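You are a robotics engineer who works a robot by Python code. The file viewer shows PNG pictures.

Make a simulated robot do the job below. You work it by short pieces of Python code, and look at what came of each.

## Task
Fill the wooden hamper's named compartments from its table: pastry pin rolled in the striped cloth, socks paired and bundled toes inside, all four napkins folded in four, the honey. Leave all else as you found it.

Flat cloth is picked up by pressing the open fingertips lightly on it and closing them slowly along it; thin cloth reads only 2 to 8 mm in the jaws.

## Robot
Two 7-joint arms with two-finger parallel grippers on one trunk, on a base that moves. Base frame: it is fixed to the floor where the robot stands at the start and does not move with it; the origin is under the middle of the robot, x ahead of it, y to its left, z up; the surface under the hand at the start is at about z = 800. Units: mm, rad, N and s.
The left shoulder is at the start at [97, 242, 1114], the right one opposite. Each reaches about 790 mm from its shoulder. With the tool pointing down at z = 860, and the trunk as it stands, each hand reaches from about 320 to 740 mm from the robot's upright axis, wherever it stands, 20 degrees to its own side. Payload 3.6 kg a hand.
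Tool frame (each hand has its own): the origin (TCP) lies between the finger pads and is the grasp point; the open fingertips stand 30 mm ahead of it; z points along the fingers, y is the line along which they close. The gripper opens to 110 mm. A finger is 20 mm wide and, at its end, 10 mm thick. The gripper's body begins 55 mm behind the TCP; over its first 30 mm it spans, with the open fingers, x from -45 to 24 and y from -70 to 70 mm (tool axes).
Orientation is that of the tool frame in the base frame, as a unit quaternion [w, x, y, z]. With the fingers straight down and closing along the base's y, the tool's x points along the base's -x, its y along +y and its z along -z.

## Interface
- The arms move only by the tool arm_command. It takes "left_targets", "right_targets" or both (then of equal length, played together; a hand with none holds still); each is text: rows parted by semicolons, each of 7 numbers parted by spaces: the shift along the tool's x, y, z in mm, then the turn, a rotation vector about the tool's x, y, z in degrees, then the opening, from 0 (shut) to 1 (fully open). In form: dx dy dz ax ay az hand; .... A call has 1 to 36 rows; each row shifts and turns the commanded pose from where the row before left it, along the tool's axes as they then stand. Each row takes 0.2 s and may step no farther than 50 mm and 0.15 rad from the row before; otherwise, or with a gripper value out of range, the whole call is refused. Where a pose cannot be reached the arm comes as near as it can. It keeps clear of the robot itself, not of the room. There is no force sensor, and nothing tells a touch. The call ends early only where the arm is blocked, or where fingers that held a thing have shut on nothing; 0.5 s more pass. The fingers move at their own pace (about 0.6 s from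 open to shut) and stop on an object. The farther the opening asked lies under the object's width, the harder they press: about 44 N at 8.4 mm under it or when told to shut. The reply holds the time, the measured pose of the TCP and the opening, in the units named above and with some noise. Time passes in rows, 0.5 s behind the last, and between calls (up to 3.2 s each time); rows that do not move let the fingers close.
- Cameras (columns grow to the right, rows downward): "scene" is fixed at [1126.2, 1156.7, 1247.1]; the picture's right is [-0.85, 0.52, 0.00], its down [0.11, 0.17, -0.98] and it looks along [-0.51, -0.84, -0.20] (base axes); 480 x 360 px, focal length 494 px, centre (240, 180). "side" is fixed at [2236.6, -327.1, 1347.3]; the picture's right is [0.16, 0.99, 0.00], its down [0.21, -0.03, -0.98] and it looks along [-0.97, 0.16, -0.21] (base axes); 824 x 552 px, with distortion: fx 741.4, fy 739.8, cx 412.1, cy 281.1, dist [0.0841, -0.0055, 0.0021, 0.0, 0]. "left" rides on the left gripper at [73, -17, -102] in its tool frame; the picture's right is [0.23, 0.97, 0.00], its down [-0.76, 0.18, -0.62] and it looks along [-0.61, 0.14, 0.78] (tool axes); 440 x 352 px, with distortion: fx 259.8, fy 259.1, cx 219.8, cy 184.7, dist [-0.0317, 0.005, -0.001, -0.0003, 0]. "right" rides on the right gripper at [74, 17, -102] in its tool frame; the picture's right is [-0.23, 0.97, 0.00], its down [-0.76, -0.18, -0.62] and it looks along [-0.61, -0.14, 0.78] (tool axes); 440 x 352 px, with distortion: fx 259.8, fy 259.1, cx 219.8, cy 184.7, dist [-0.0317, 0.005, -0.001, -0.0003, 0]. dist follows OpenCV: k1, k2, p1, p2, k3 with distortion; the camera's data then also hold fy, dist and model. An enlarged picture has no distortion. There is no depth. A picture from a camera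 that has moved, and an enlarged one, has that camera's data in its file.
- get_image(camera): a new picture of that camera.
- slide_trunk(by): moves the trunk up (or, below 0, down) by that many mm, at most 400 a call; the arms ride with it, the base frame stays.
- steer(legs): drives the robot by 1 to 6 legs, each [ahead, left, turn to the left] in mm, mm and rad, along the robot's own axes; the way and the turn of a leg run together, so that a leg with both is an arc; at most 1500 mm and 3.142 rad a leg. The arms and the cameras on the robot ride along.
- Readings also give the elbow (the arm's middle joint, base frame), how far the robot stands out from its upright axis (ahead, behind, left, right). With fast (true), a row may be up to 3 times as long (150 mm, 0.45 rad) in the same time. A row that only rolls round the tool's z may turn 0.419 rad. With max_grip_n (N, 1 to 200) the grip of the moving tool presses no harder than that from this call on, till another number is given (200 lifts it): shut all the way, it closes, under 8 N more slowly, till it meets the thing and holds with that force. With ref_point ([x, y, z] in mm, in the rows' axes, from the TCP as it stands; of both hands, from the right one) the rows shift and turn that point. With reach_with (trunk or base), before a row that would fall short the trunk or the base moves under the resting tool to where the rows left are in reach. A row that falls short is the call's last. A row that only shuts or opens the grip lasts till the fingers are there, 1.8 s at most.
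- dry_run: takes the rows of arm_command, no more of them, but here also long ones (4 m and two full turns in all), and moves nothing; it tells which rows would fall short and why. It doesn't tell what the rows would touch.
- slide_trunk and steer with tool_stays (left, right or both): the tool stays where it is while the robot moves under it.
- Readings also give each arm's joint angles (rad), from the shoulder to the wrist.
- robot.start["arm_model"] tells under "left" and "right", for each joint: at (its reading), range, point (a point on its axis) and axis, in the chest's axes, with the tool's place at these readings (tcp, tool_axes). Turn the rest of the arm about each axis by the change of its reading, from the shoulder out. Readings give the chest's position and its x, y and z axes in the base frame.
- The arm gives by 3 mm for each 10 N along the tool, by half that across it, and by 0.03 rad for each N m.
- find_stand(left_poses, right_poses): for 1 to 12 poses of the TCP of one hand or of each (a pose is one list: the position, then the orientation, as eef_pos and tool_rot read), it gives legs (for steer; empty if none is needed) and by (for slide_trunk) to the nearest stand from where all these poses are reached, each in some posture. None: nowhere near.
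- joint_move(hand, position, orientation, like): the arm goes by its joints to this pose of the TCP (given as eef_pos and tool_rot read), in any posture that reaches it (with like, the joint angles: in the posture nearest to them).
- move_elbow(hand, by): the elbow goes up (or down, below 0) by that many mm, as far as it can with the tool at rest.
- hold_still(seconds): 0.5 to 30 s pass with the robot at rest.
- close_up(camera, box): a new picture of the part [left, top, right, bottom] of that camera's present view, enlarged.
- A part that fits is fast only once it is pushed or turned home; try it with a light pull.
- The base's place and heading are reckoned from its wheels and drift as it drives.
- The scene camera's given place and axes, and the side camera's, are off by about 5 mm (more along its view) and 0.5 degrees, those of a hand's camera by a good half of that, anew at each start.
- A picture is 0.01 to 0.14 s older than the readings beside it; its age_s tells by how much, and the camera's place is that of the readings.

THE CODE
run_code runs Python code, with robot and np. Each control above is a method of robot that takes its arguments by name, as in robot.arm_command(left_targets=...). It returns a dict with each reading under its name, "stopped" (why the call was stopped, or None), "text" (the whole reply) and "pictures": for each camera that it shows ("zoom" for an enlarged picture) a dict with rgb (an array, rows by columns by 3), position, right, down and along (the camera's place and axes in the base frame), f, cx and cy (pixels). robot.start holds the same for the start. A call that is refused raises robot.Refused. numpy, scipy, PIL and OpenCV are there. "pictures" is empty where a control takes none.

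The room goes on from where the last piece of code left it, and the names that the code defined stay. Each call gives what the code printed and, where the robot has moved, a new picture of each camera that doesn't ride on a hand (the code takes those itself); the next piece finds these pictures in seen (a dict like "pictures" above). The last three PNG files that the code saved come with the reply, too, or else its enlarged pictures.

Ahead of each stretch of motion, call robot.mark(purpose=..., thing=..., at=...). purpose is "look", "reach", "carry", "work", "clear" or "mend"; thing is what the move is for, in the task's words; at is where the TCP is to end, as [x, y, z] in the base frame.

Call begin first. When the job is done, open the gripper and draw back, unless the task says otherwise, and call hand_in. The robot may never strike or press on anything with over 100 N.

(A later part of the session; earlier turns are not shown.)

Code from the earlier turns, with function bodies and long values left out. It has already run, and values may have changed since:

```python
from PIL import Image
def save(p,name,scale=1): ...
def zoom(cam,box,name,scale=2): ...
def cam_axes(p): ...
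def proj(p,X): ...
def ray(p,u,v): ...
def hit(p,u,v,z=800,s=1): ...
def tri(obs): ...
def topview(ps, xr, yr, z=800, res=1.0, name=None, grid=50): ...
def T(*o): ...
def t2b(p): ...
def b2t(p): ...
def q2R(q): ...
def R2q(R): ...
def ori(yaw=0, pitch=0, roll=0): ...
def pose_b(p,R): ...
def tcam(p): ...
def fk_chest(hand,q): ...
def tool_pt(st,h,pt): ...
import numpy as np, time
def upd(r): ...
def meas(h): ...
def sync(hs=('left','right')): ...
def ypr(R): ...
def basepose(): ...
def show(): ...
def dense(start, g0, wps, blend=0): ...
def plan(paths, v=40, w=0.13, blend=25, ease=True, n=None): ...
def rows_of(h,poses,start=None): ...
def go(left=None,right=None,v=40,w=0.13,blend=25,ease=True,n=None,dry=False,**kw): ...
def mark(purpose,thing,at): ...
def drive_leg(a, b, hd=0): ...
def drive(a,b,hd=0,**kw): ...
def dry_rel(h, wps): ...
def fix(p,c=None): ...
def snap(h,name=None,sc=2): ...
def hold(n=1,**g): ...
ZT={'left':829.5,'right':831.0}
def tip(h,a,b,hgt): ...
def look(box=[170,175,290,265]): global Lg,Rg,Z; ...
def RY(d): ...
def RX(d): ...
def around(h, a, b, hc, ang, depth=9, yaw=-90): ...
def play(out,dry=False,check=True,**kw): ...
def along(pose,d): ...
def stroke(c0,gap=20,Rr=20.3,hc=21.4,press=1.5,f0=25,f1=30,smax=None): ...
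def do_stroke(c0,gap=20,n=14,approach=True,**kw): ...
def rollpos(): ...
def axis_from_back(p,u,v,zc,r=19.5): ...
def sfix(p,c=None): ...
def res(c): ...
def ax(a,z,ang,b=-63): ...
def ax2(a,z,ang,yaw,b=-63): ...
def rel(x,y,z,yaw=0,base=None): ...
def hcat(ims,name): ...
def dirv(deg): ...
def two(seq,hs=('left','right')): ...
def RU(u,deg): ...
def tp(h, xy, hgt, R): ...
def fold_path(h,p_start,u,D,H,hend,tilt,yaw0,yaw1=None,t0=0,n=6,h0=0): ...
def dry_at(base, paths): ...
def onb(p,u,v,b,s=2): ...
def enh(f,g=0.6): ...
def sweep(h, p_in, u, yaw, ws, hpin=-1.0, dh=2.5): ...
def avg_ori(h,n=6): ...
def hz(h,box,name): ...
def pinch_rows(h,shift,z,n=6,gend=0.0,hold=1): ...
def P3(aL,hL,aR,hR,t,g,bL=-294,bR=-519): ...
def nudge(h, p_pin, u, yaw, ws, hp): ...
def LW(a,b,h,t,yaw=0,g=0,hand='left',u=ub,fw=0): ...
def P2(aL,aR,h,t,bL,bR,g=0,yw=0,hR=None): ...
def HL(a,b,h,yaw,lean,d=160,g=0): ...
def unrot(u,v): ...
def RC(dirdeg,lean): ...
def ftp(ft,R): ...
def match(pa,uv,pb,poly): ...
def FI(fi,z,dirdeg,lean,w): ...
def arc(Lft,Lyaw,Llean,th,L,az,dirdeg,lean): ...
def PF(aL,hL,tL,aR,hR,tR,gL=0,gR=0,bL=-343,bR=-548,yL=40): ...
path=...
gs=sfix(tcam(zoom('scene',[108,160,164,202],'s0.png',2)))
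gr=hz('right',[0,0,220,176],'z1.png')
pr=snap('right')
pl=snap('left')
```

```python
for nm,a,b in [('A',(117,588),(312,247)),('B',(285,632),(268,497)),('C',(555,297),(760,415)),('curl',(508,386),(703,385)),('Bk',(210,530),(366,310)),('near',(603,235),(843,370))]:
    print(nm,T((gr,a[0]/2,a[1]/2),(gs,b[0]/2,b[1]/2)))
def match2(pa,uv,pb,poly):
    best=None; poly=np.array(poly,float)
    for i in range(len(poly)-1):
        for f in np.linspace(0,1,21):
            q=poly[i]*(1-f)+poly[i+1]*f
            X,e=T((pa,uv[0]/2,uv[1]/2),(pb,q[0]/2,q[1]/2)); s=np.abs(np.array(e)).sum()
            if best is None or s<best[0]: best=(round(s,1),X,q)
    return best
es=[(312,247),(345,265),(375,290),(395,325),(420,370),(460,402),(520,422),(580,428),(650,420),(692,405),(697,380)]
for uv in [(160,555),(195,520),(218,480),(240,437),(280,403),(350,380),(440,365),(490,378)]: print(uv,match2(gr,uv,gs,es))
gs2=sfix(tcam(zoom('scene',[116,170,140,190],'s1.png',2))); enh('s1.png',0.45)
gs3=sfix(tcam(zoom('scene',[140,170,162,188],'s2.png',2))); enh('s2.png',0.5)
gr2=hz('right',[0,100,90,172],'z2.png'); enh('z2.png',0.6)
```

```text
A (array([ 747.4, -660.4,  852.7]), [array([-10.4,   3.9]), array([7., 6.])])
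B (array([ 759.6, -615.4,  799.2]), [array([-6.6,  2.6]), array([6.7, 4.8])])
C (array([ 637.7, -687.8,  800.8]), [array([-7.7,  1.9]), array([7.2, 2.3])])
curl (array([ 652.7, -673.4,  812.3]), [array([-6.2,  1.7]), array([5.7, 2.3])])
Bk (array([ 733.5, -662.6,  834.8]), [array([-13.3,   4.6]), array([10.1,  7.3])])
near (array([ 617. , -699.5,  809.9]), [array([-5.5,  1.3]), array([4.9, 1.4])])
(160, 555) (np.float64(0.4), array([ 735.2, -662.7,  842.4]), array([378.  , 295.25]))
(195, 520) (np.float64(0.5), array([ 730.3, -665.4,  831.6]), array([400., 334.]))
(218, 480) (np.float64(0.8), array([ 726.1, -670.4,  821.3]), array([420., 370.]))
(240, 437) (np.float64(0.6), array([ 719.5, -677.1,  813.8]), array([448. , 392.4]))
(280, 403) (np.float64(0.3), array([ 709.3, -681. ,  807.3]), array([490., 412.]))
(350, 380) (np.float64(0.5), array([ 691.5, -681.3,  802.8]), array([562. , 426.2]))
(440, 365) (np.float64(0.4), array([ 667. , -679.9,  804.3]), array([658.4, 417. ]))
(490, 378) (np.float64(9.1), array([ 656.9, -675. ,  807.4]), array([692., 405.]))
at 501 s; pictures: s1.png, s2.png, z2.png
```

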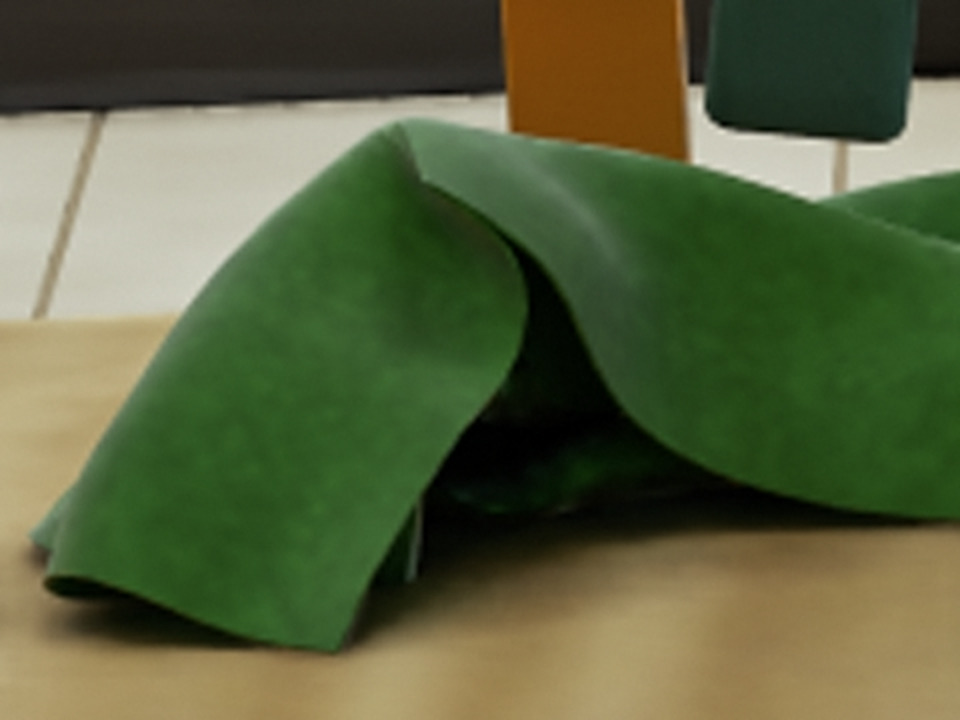

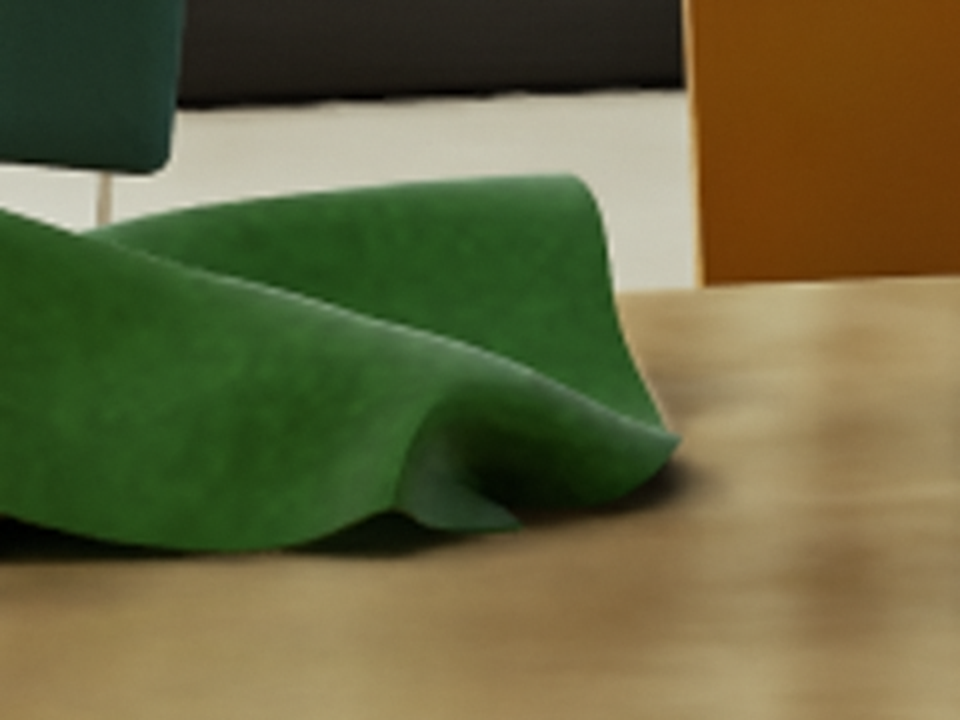

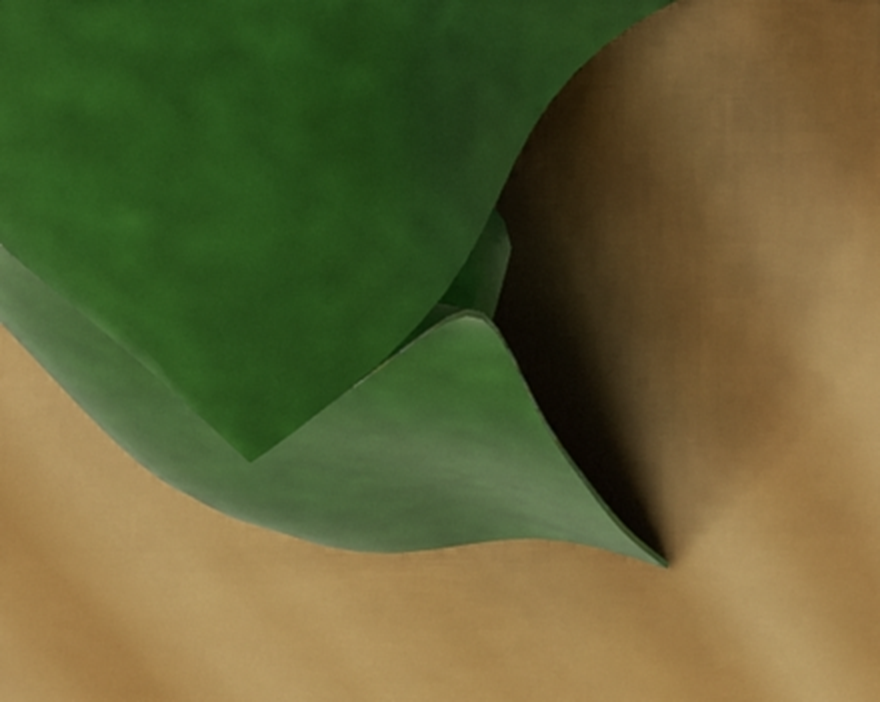

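```python
Rg=RY(-3)*ori(90)
mark('reach','green napkin',tip('right',649,-682,-3))
go(right=[tp('right',(647,-680),52,Rg)+(0.38,)],v=30); show()
gr3=hz('right',[120,20,340,196],'z1.png'); enh('z1.png',0.7)
pr=snap('right')
hcat([topview([pr],(590,710),(-740,-620),803,0.2,grid=10),topview([pr],(590,710),(-740,-620),815,0.2,grid=10)],'t0.png')
gs3=sfix(tcam(zoom('scene',[132,160,168,187],'s2.png',2))); enh('s2.png',0.6)
```

```text
left [ 684.7 -258.2  968.5] [-0.2  7.9 -4.8] w 44.8 err [-1.2 -0.8 -0.6] 0.3 q [ 2.1   0.41 -1.99  1.22  2.34 -1.48  1.13] elb [ 422.  -78. 1192.]
right [ 644.  -679.9  882.6] [90.   0.2 -3.1] w 42.1 err [-1.5  0.1 -0.4] 0.2 q [ 1.74  0.72 -1.63  1.43 -2.15  1.72  1.76] elb [ 398. -847. 1101.]
t 503.2 base [ 4.34320e+01 -4.27923e+02  1.10000e-02] chest [ 121. -424. 1117.] stopped None
at 503 s; pictures: scene, side, z1.png, t0.png, s2.png
```

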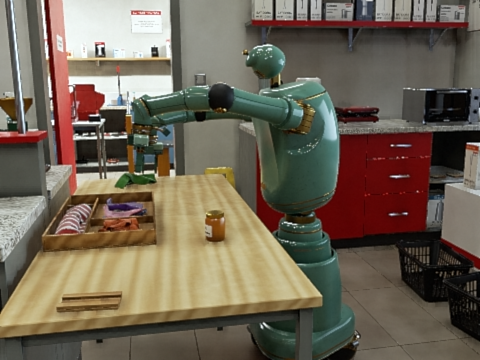

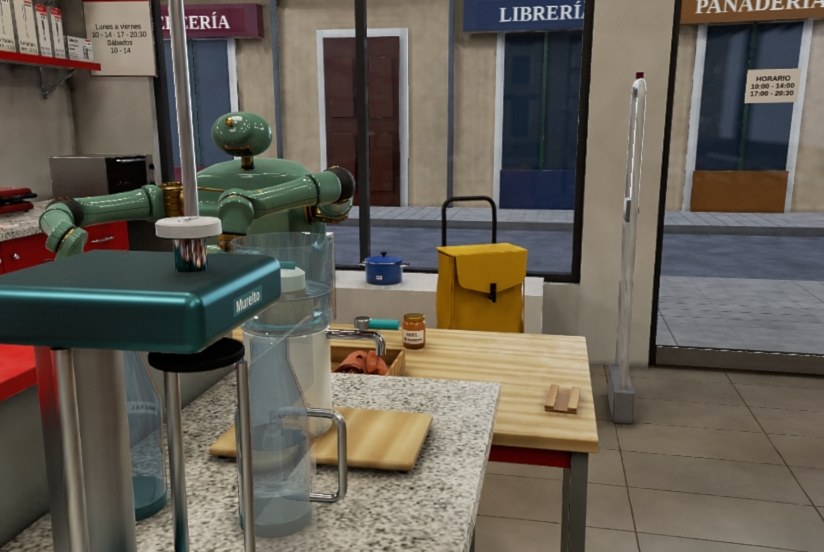

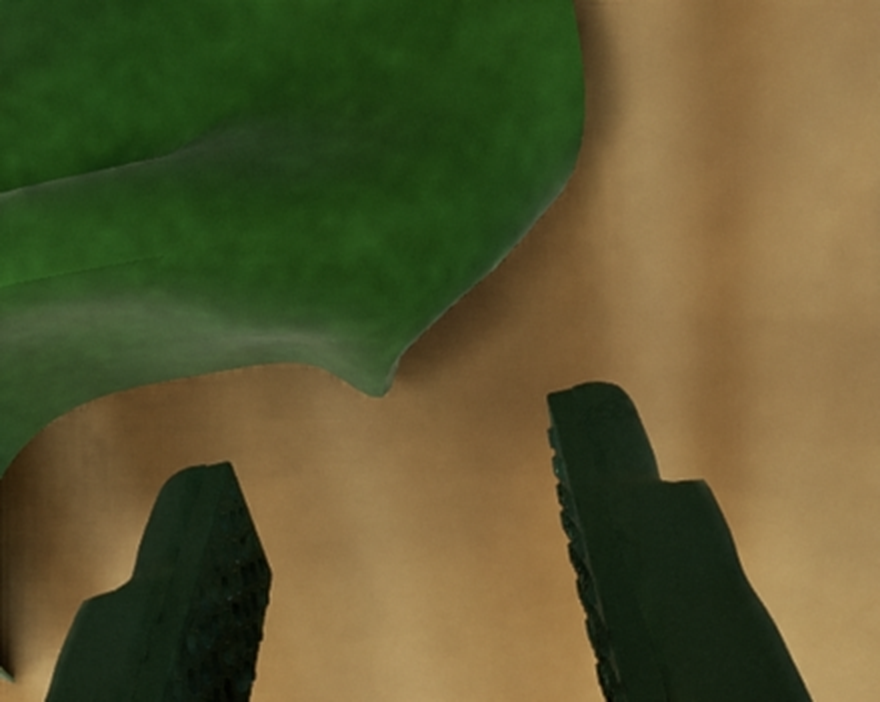

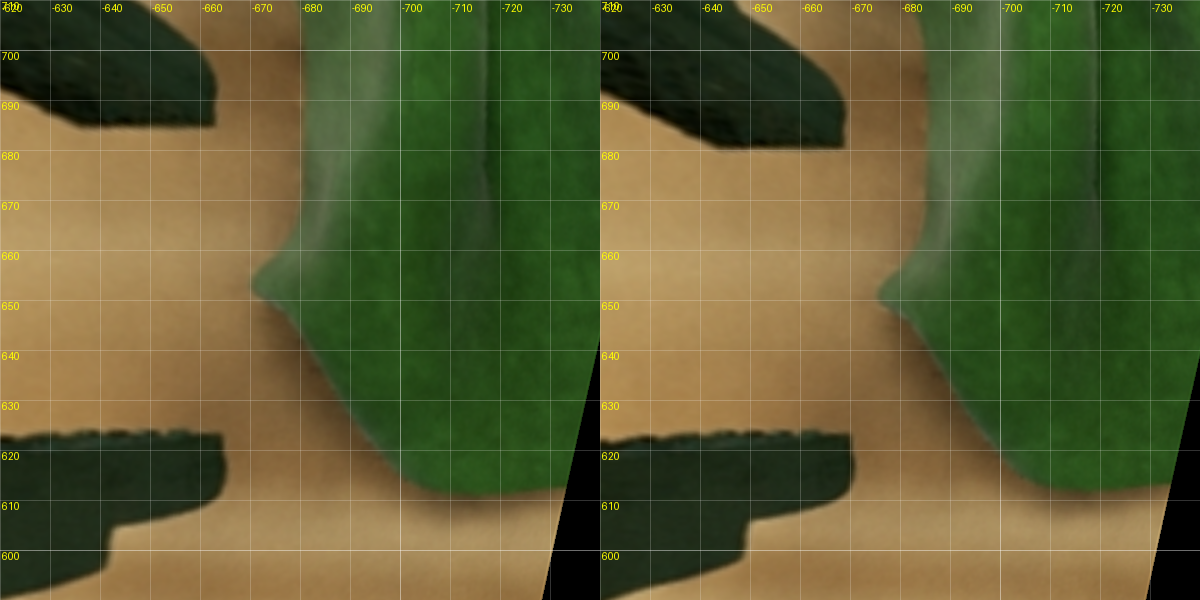

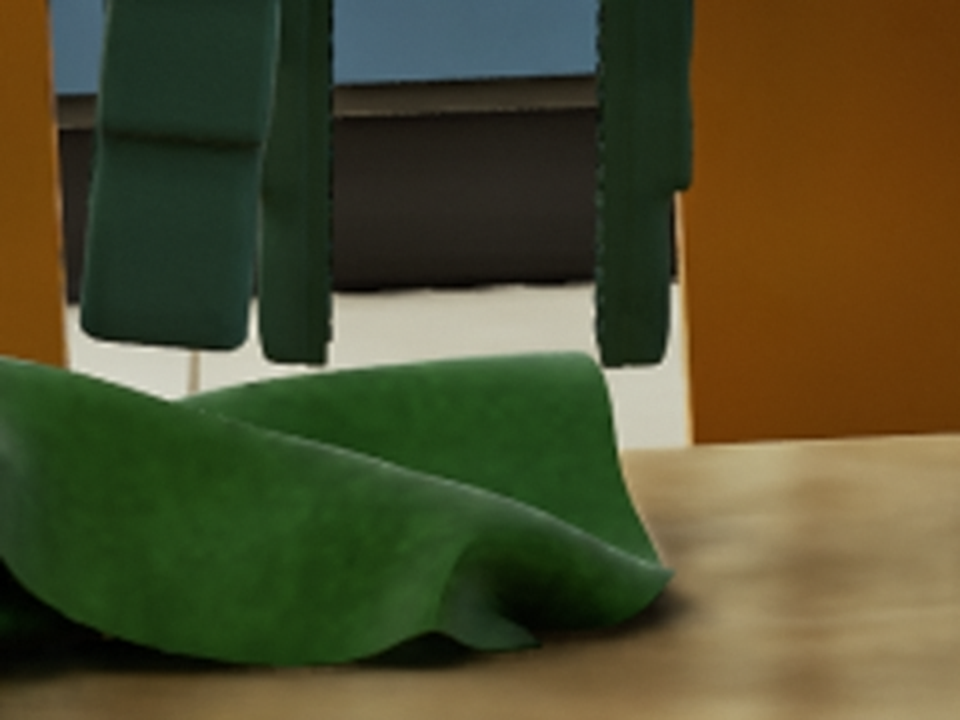

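```python
Rg=ori(90)
go(right=[(tip('right',648,-681,22),Rg,0.38),(tip('right',648,-684,-2.6),Rg,0.38)],v=16,blend=8)
play({'right':pinch_rows('right',(0,0),ZT['right']-2.6,n=7)}); show()
gr3=hz('right',[120,20,340,196],'z1.png'); enh('z1.png',0.7)
gs3=sfix(tcam(zoom('scene',[132,165,168,192],'s2.png',2))); enh('s2.png',0.6)
```

```text
left [ 683.9 -257.8  968.6] [-0.1  8.  -4.9] w 44.8 err [-2.  -0.4 -0.5] 0.2 q [ 2.1   0.41 -1.99  1.22  2.34 -1.48  1.13] elb [ 422.  -78. 1192.]
right [ 647.5 -683.8  833.2] [90.1  0.5 -0.5] w 1.9 err [-0.5  0.2  4.9] 0.7 q [ 1.65  0.68 -1.64  1.31 -2.14  1.66  1.72] elb [ 403. -835. 1075.]
t 506.3 base [ 4.33980e+01 -4.27829e+02  1.10000e-02] chest [ 120. -423. 1118.] stopped None
at 507 s; pictures: scene, side, z1.png, s2.png
```

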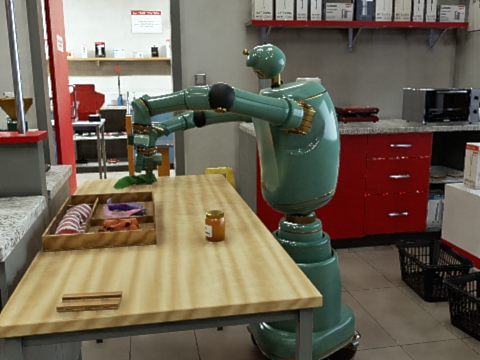

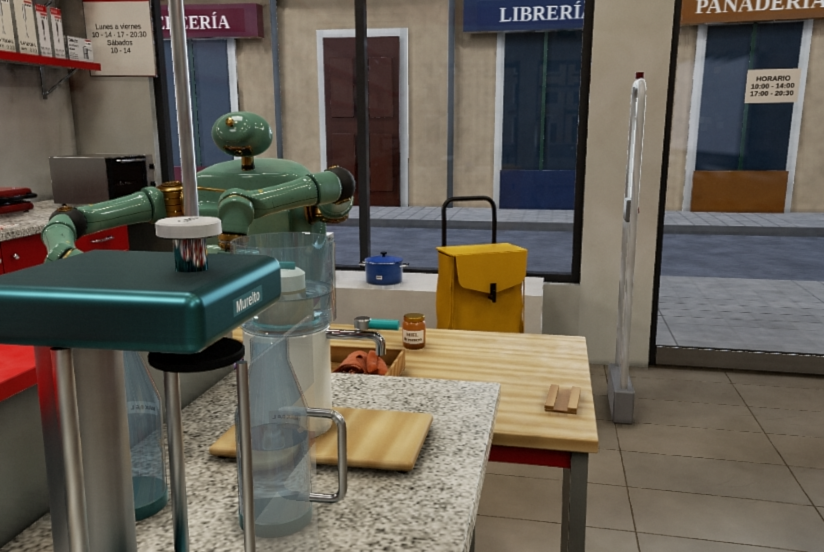

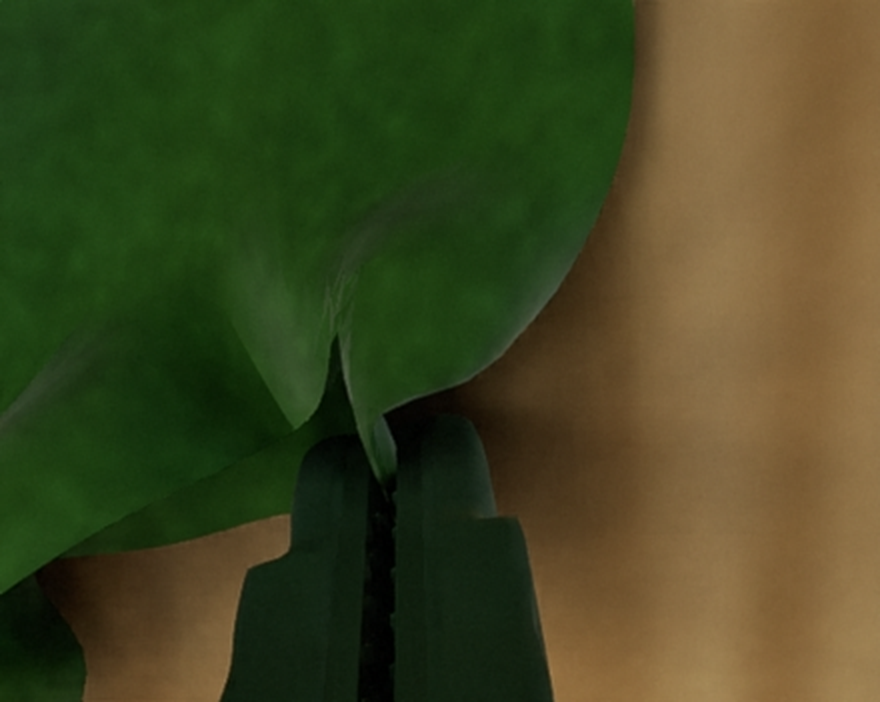

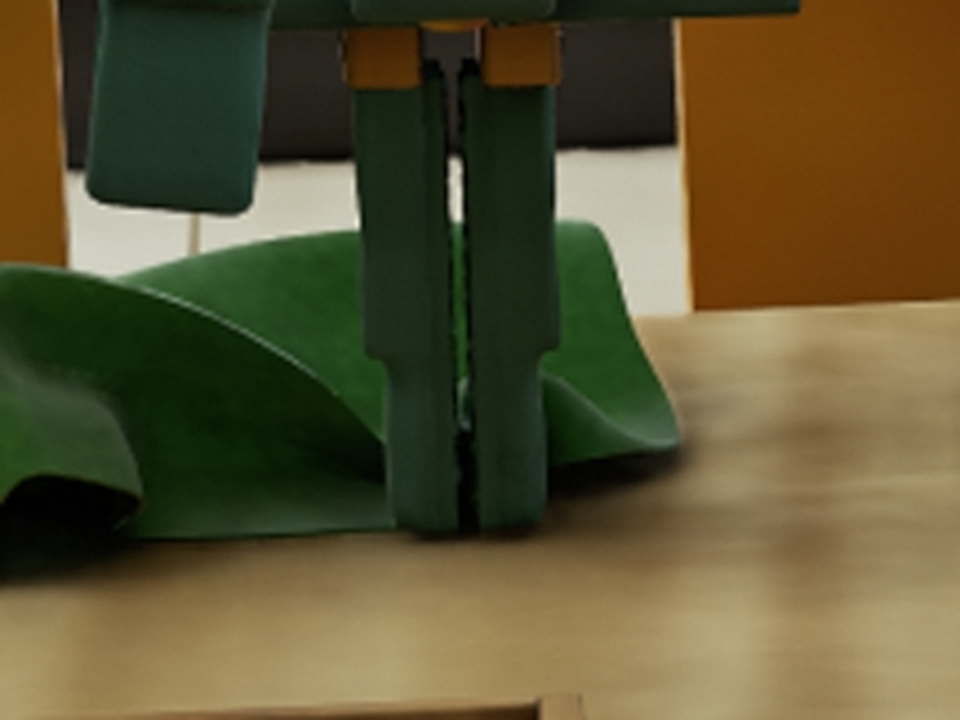

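```python
def HR(a,b,h,yaw,lean,d=200,g=0): return tp('right',(a,b),h,RU(dirv(d),lean)*ori(yaw))+(g,)
Rw=[HR(635,-675,130,90,4),HR(580,-610,260,100,10),HR(500,-520,318,110,12)]
Lw=[(np.array([620,-260,975.]),RU(dirv(90),12)*ori(-30),0.38),(np.array([550,-275,965.]),RU(dirv(90),35)*ori(-62),0.36),(np.array([490,-295,955.]),RC(-90,58),0.34)]
print(go(left=Lw,right=Rw,v=30,w=0.11,dry=True))
```

```text
19 rows: every row is in reach
True
at 510 s; pictures: scene, side
```

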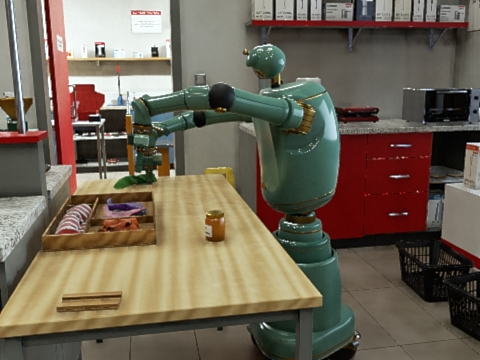

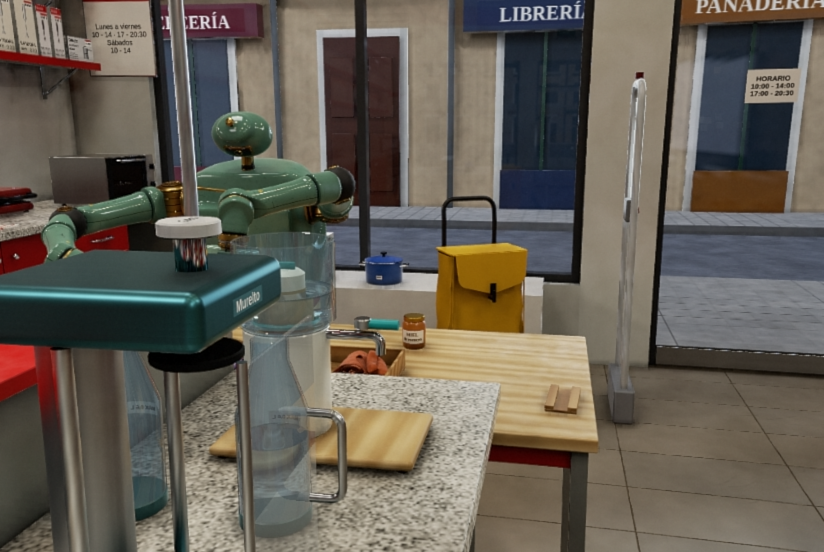

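```python
mark('work','green napkin',Rw[-1][0])
go(right=Rw,v=30,w=0.11); show()
```

```text
left [ 684.4 -258.4  968.4] [-0.2  7.9 -4.8] w 44.8 err [-1.4 -1.  -0.7] 0.3 q [ 2.1   0.41 -1.99  1.22  2.34 -1.48  1.13] elb [ 422.  -78. 1192.]
right [ 492.8 -523.6 1149.3] [109.8   0.3 -12.1] w 1.9 err [-1.3 -1.5  1. ] 0.3 q [ 2.27  0.56 -1.41  1.87 -1.96  2.13  1.87] elb [ 389. -805. 1247.]
t 513.3 base [ 4.34320e+01 -4.27923e+02  1.10000e-02] chest [ 121. -424. 1118.] stopped None
at 513 s; pictures: scene, side
```

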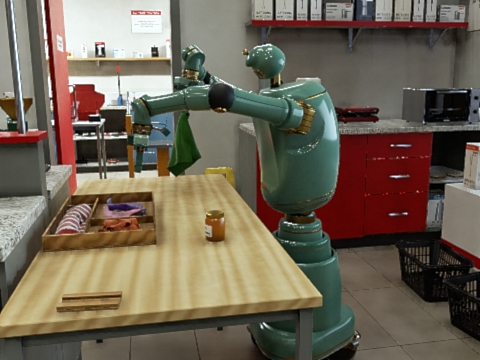

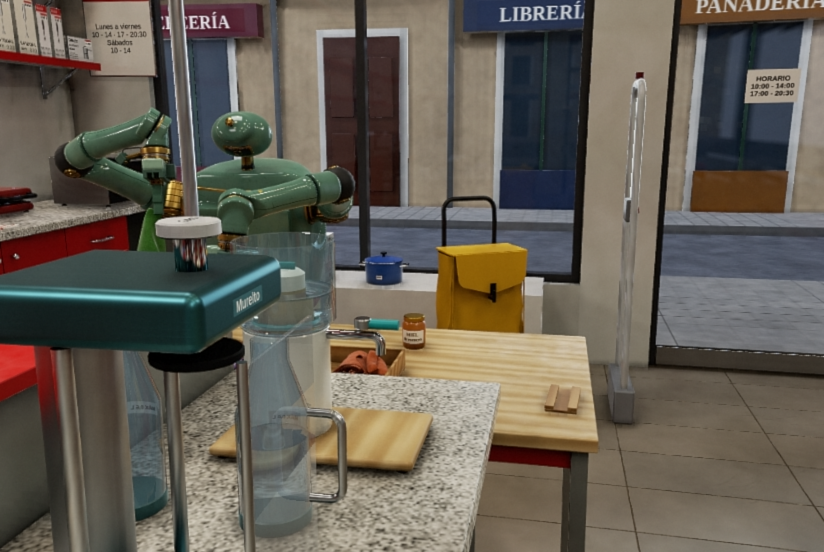

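```python
ps=sfix(tcam(zoom('scene',[125,105,265,210],'s0.png',2))); enh('s0.png',0.7)
pr=snap('right','r0')
```

```text
at 515 s; pictures: s0.png, r0.png
```

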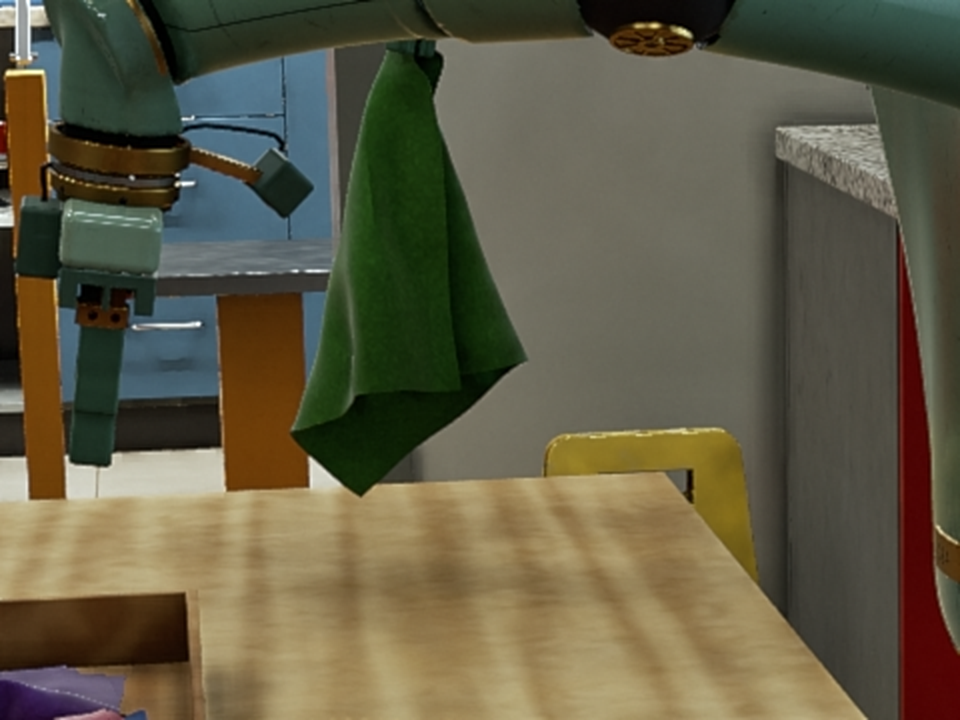

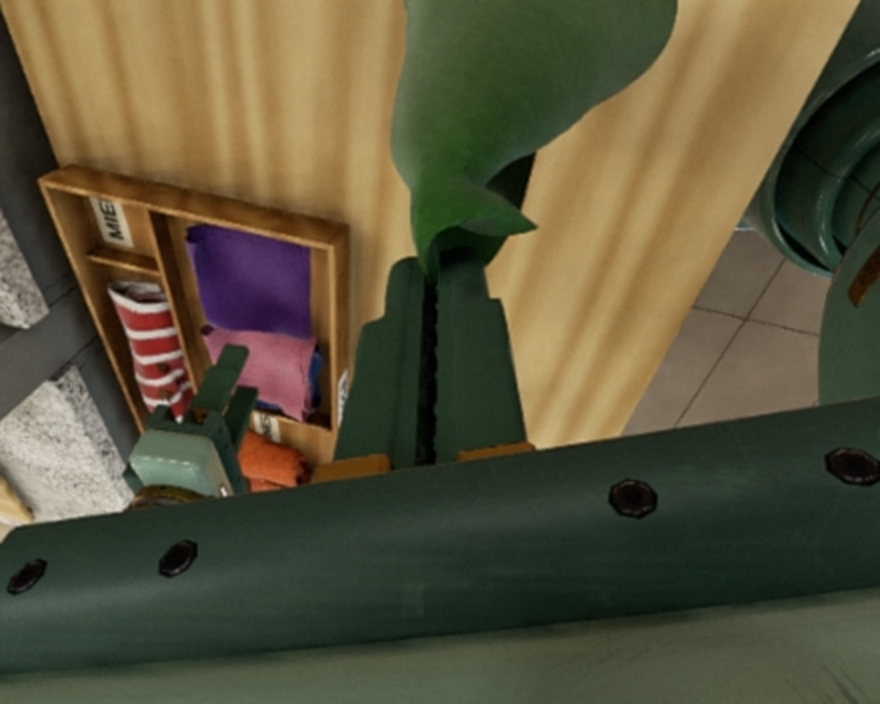

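```python
g1=sfix(tcam(zoom('scene',[160,140,212,180],'s1.png',2))); enh('s1.png',0.5)
g2=sfix(tcam(zoom('scene',[168,106,204,133],'s2.png',2))); enh('s2.png',0.5)
z=hz('right',[170,40,310,152],'z1.png'); enh('z1.png',0.5)
o=np.array(ps['position'])
for nm,uv in dict(B=(460,390),low=(360,497),far=(291,432),near=(527,360),top=(410,50)).items():
    w_=ray(ps,uv[0]/2,uv[1]/2); print(nm,[(o+w_*(b-o[1])/w_[1]).round().tolist() for b in (-490,-520,-560,-600)])
```

```text
B [[481.0, -490.0, 927.0], [479.0, -520.0, 922.0], [475.0, -560.0, 916.0], [471.0, -600.0, 909.0]]
low [[542.0, -490.0, 865.0], [540.0, -520.0, 860.0], [538.0, -560.0, 852.0], [535.0, -600.0, 844.0]]
far [[581.0, -490.0, 906.0], [580.0, -520.0, 901.0], [578.0, -560.0, 894.0], [576.0, -600.0, 887.0]]
near [[441.0, -490.0, 944.0], [438.0, -520.0, 939.0], [433.0, -560.0, 933.0], [429.0, -600.0, 927.0]]
top [[505.0, -490.0, 1127.0], [503.0, -520.0, 1125.0], [500.0, -560.0, 1123.0], [496.0, -600.0, 1120.0]]
at 516 s; pictures: s1.png, s2.png, z1.png
```

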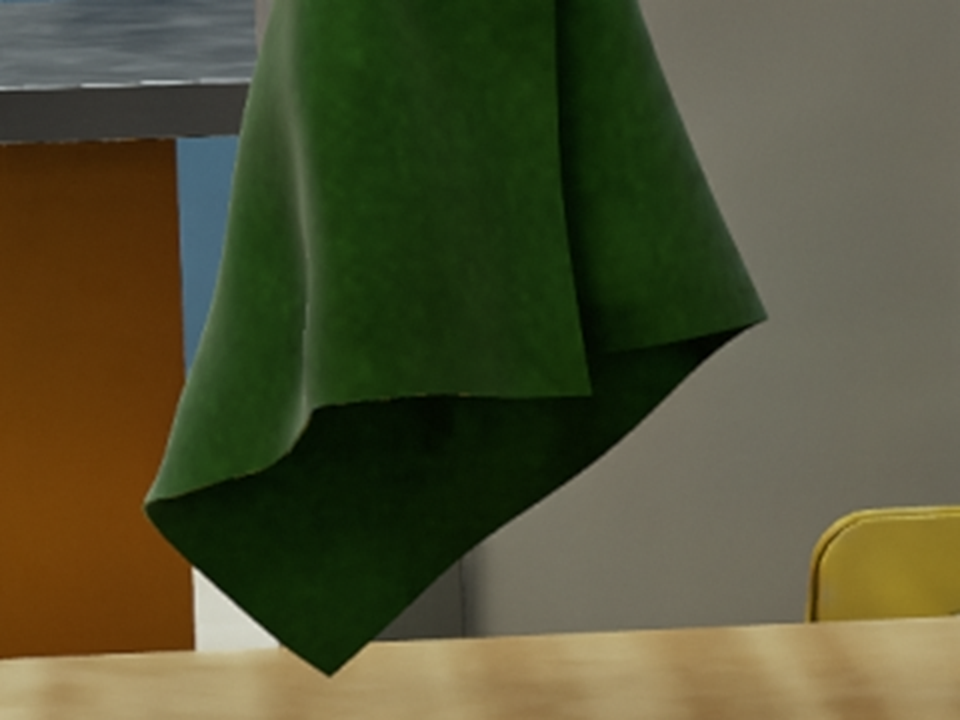

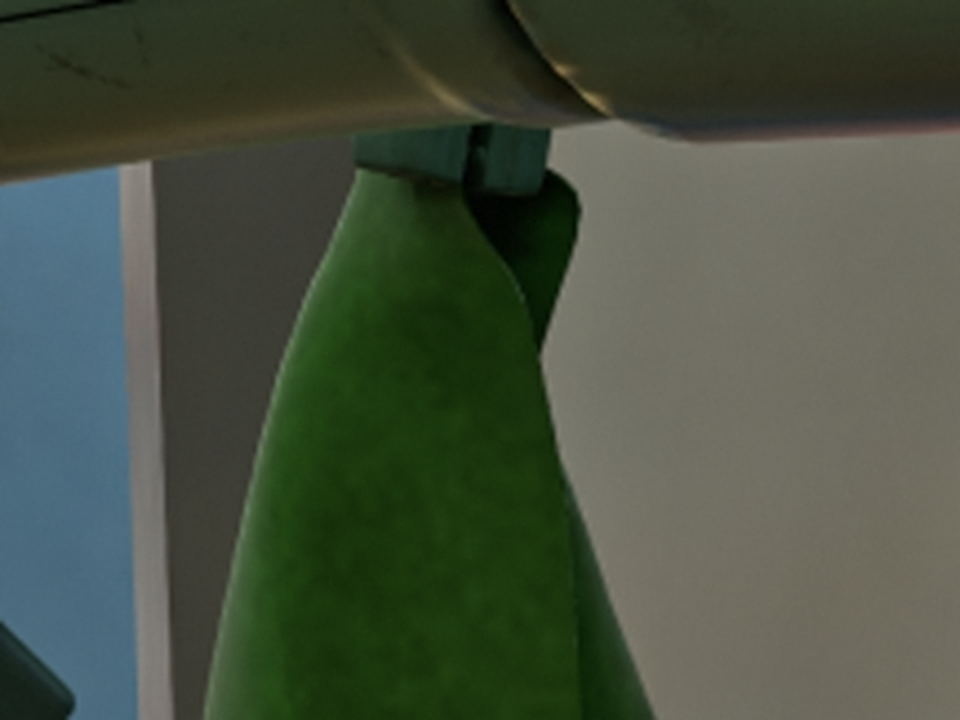

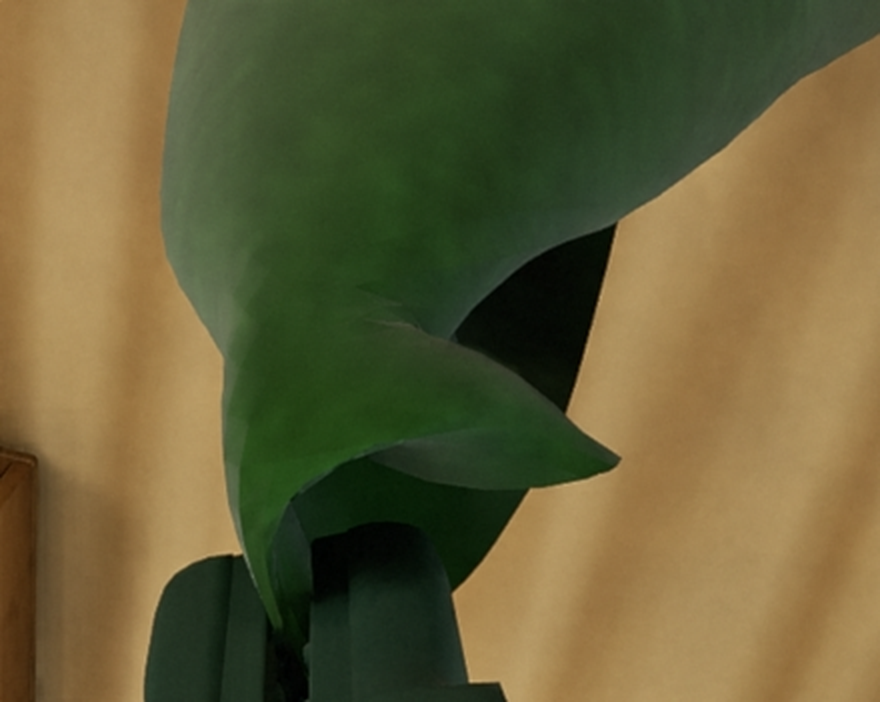

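```python
Rw=[HR(520,-520,319,98,12),HR(545,-520,320,85,13)]
for dd in (-50,-58,-65):
    Rc=RC(dd,75); dc=Rc.apply([0,0,1]); end=np.array([545,-490,942.])
    Lw=[(np.array([560,-280,985.]),RU(dirv(120),35)*ori(-30),0.38),(ftp(end-115*dc,Rc),Rc,0.36)]
    print(dd,go(left=Lw+[(ftp(end,Rc),Rc,0.36)],right=Rw+[Rw[-1]],v=30,w=0.11,dry=True))
```

```text
19 rows: left hand would fall short: row 13, 14 (row 13: joint 4 at its end (1 is at the shoulder); short by 14.0 mm and 0.07 rad; another posture of the arm reaches the last pose; )
-50 False
20 rows: every row is in reach
-58 True
20 rows: every row is in reach
-65 True
at 516 s; pictures: scene, side
```

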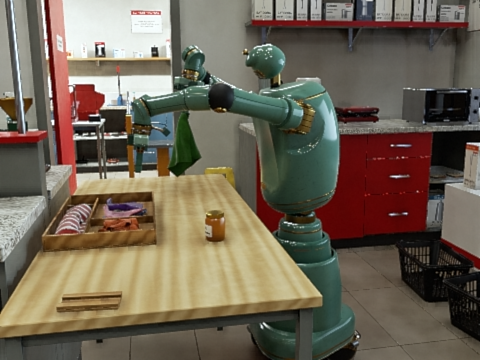

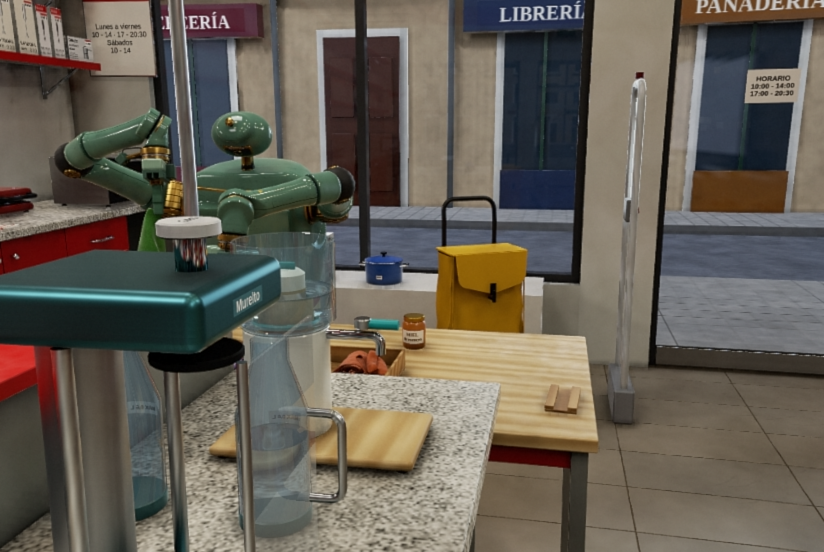

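```python
Rw=[HR(520,-520,319,94,12),HR(545,-520,320,76,13)]
Rc=RC(-60,75); dc=Rc.apply([0,0,1]); end=np.array([548,-490,942.])
Lw=[(np.array([570,-280,990.]),RU(dirv(120),35)*ori(-30),0.38),(ftp(end-110*dc,Rc),Rc,0.36)]
if go(left=Lw,right=Rw,v=30,w=0.11,dry=True):
    mark('reach','green napkin',ftp(end,Rc))
    go(left=Lw,right=Rw,v=30,w=0.11); show()
```

```text
16 rows: every row is in reach
left [ 478.5 -373.2  977.5] [-60.7  74.7   0.5] w 38.6 err [-1.9 -0.3 -0.7] 0.4 q [ 1.37  0.99 -1.48  2.43  0.45 -0.52  1.09] elb [ 314.   66. 1037.]
right [ 537.1 -523.7 1150.4] [ 76.7   7.6 -10.9] w 1.9 err [-1.6 -1.4  0.2] 0.4 q [ 2.22  0.53 -1.4   1.72 -2.07  2.16  2.33] elb [ 401. -795. 1236.]
t 519.8 base [ 4.34320e+01 -4.27923e+02  1.10000e-02] chest [ 121. -424. 1117.] stopped None
at 520 s; pictures: scene, side
```

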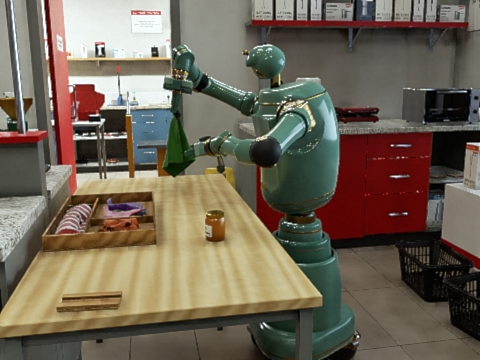

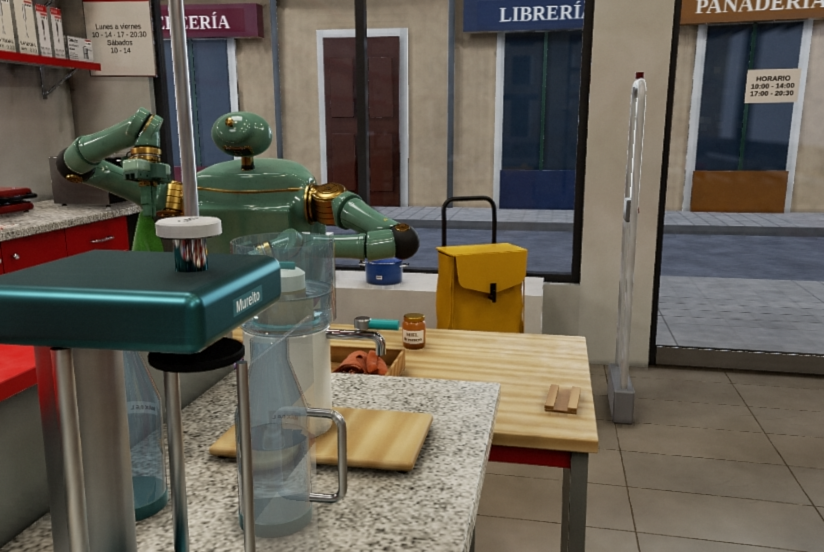

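```python
ps=sfix(tcam(zoom('scene',[135,125,225,192],'s0.png',2))); enh('s0.png',0.6)
def hzr(h,box,name,g=0.6):
    z=hz(h,box,name); im=Image.open(name).rotate(180); Image.fromarray((255*(np.asarray(im.convert('RGB'))/255.)**g).astype(np.uint8)).save(name); return z
y1=hzr('left',[90,20,365,240],'z1.png')
pr=snap('right','r0')
```

```text
at 521 s; pictures: s0.png, z1.png, r0.png
```

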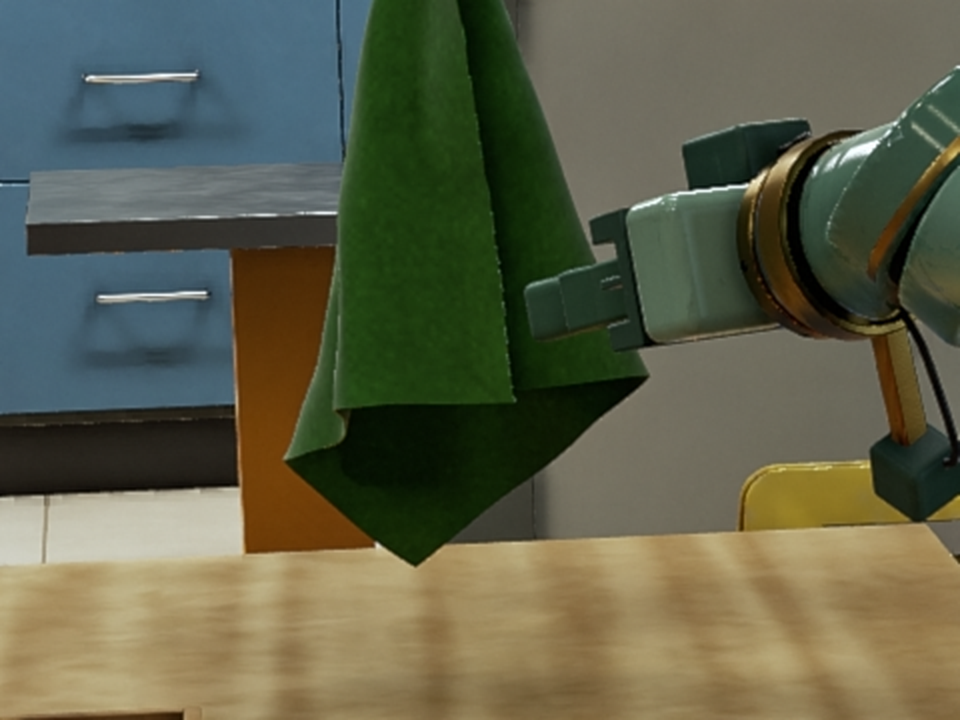

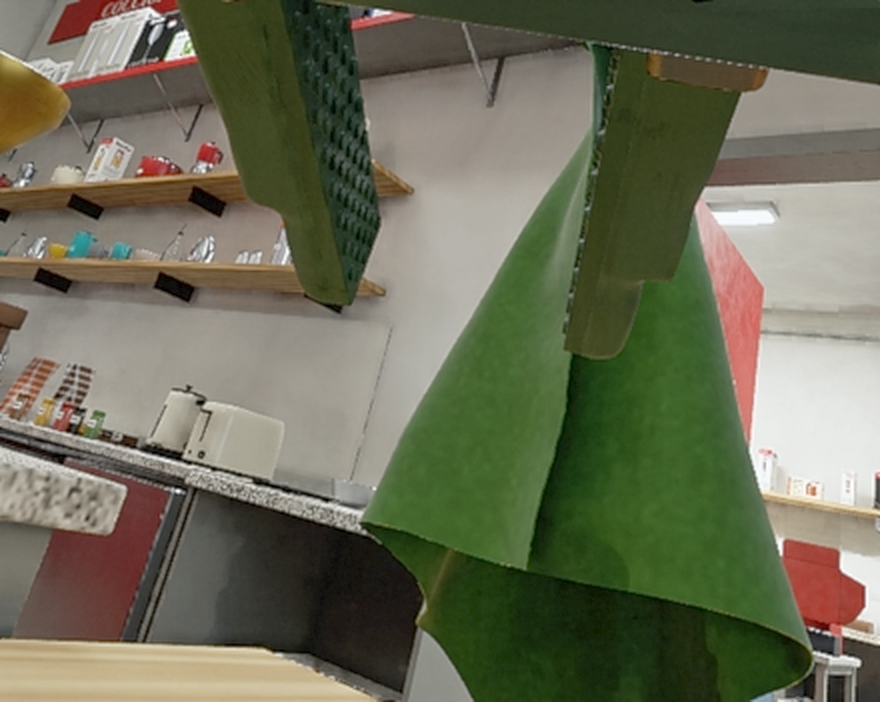

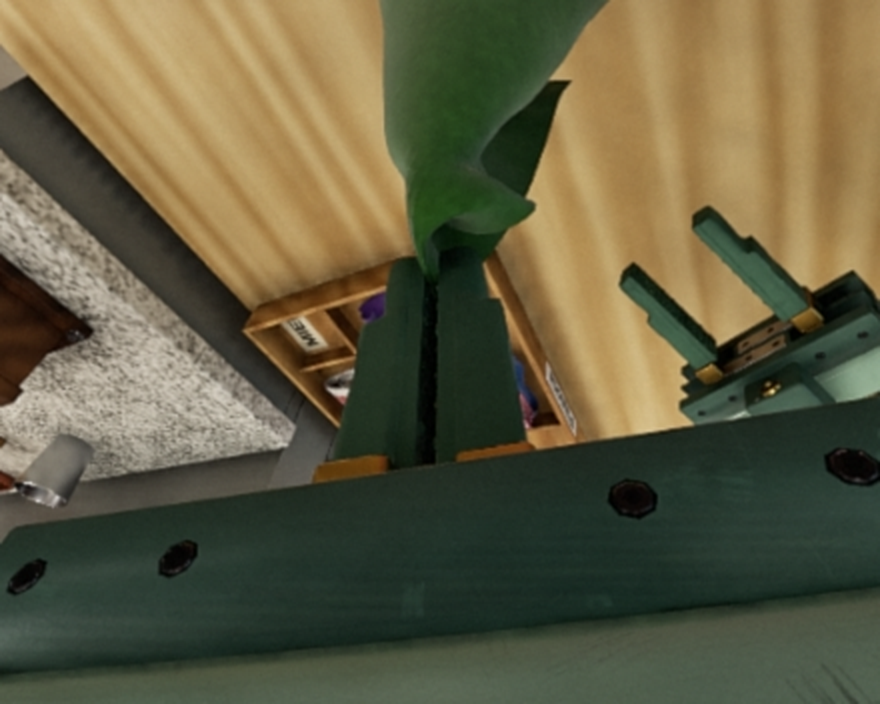

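```python
B=T((y1,*unrot(527,570)),(ps,515/2,402/2)); print('B l+s',B)
print('B l+r',T((y1,*unrot(527,570)),(pr,571/2,81/2)))
print('B r+s',T((ps,515/2,402/2),(pr,571/2,81/2)))
print('flap far end',T((y1,*unrot(361,523)),(ps,336/2,409/2)))
print('near fold',T((y1,*unrot(812,660)),(ps,648/2,376/2)))
def match3(uvs,poly):
    best=None; poly=np.array(poly,float)
    for i in range(len(poly)-1):
        for f in np.linspace(0,1,21):
            q=poly[i]*(1-f)+poly[i+1]*f
            X,e=T((y1,*unrot(*q)),(ps,uvs[0]/2,uvs[1]/2)); s=np.abs(np.array(e)).sum()
            if best is None or s<best[0]: best=(round(s,1),X,q)
    return best
for uv in [(530,387),(570,384),(610,380)]: print('D flap',uv,match3(uv,[(527,570),(600,587),(680,604),(760,626),(800,645)]))
for uv in [(470,404),(420,405),(370,405)]: print('B flap',uv,match3(uv,[(527,570),(470,555),(415,535),(361,523)]))
for uv in [(510,350),(500,280)]: print('B edge',uv,match3(uv,[(527,570),(535,520),(552,460),(566,400),(570,355)]))
```

```text
B l+s (array([ 517.7, -486.6,  924.3]), [array([-2. ,  4.8]), array([-0.4,  3.5])])
B l+r (array([ 515.6, -486.2,  921.3]), [array([-4.1, -2.2]), array([-1.4,  1.9])])
B r+s (array([ 515.1, -489.3,  926.2]), [array([2.7, 0.2]), array([-1.8,  0.7])])
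flap far end (array([ 584.2, -495.2,  923.6]), [array([-1.2,  2.6]), array([-0.1,  2.4])])
near fold (array([ 461. , -555.5,  919.9]), [array([-3.1,  7.4]), array([-1.4,  5.5])])
D flap (530, 387) (np.float64(0.3), array([ 505.7, -560. ,  920.7]), array([672. , 602.3]))
D flap (570, 384) (np.float64(0.3), array([ 489.5, -565.5,  920.5]), array([728. , 617.2]))
D flap (610, 380) (np.float64(2.1), array([ 472.2, -584.4,  917.9]), array([800., 645.]))
B flap (470, 404) (np.float64(3.5), array([ 532.6, -512.8,  921.5]), array([527., 570.]))
B flap (420, 405) (np.float64(0.3), array([ 550.3, -532.5,  919.7]), array([509.9, 565.5]))
B flap (370, 405) (np.float64(0.3), array([ 569.1, -539. ,  919.3]), array([472.85, 555.75]))
B edge (510, 350) (np.float64(0.5), array([ 518.4, -489.1,  946.2]), array([547.75, 475.  ]))
B edge (500, 280) (np.float64(0.3), array([ 520.9, -496. ,  972.1]), array([567.2, 386.5]))
at 521 s; pictures: none, as the robot has not moved
```

```python
wps=[FI((493,-462),947,-54,75,40),FI((509,-488),941,-47,76,38),FI((529,-507),936,-43,77,38)]
if go(left=wps,v=16,w=0.08,blend=8,dry=True):
    mark('reach','green napkin',wps[-1][0])
    go(left=wps,v=16,w=0.08,blend=8); show()
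    y2=hzr('left',[100,40,340,232],'z1.png')
    pr=snap('right','r0')
```

```text
9 rows: every row is in reach
left [ 519.3 -473.3  941.6] [-44.3  76.5   0.9] w 38.6 err [-1.3 -0.1 -1.1] 0.7 q [ 1.12  0.48 -1.37  2.21  0.22 -1.12  1.39] elb [367. -62. 936.]
right [ 537.9 -523.7 1150.1] [ 76.7   7.7 -10.8] w 1.9 err [-0.8 -1.4 -0.1] 0.4 q [ 2.22  0.52 -1.4   1.72 -2.06  2.16  2.33] elb [ 401. -795. 1236.]
t 523.4 base [ 4.34320e+01 -4.27923e+02  1.10000e-02] chest [ 122. -424. 1116.] stopped None
at 524 s; pictures: scene, side, z1.png, r0.png
```

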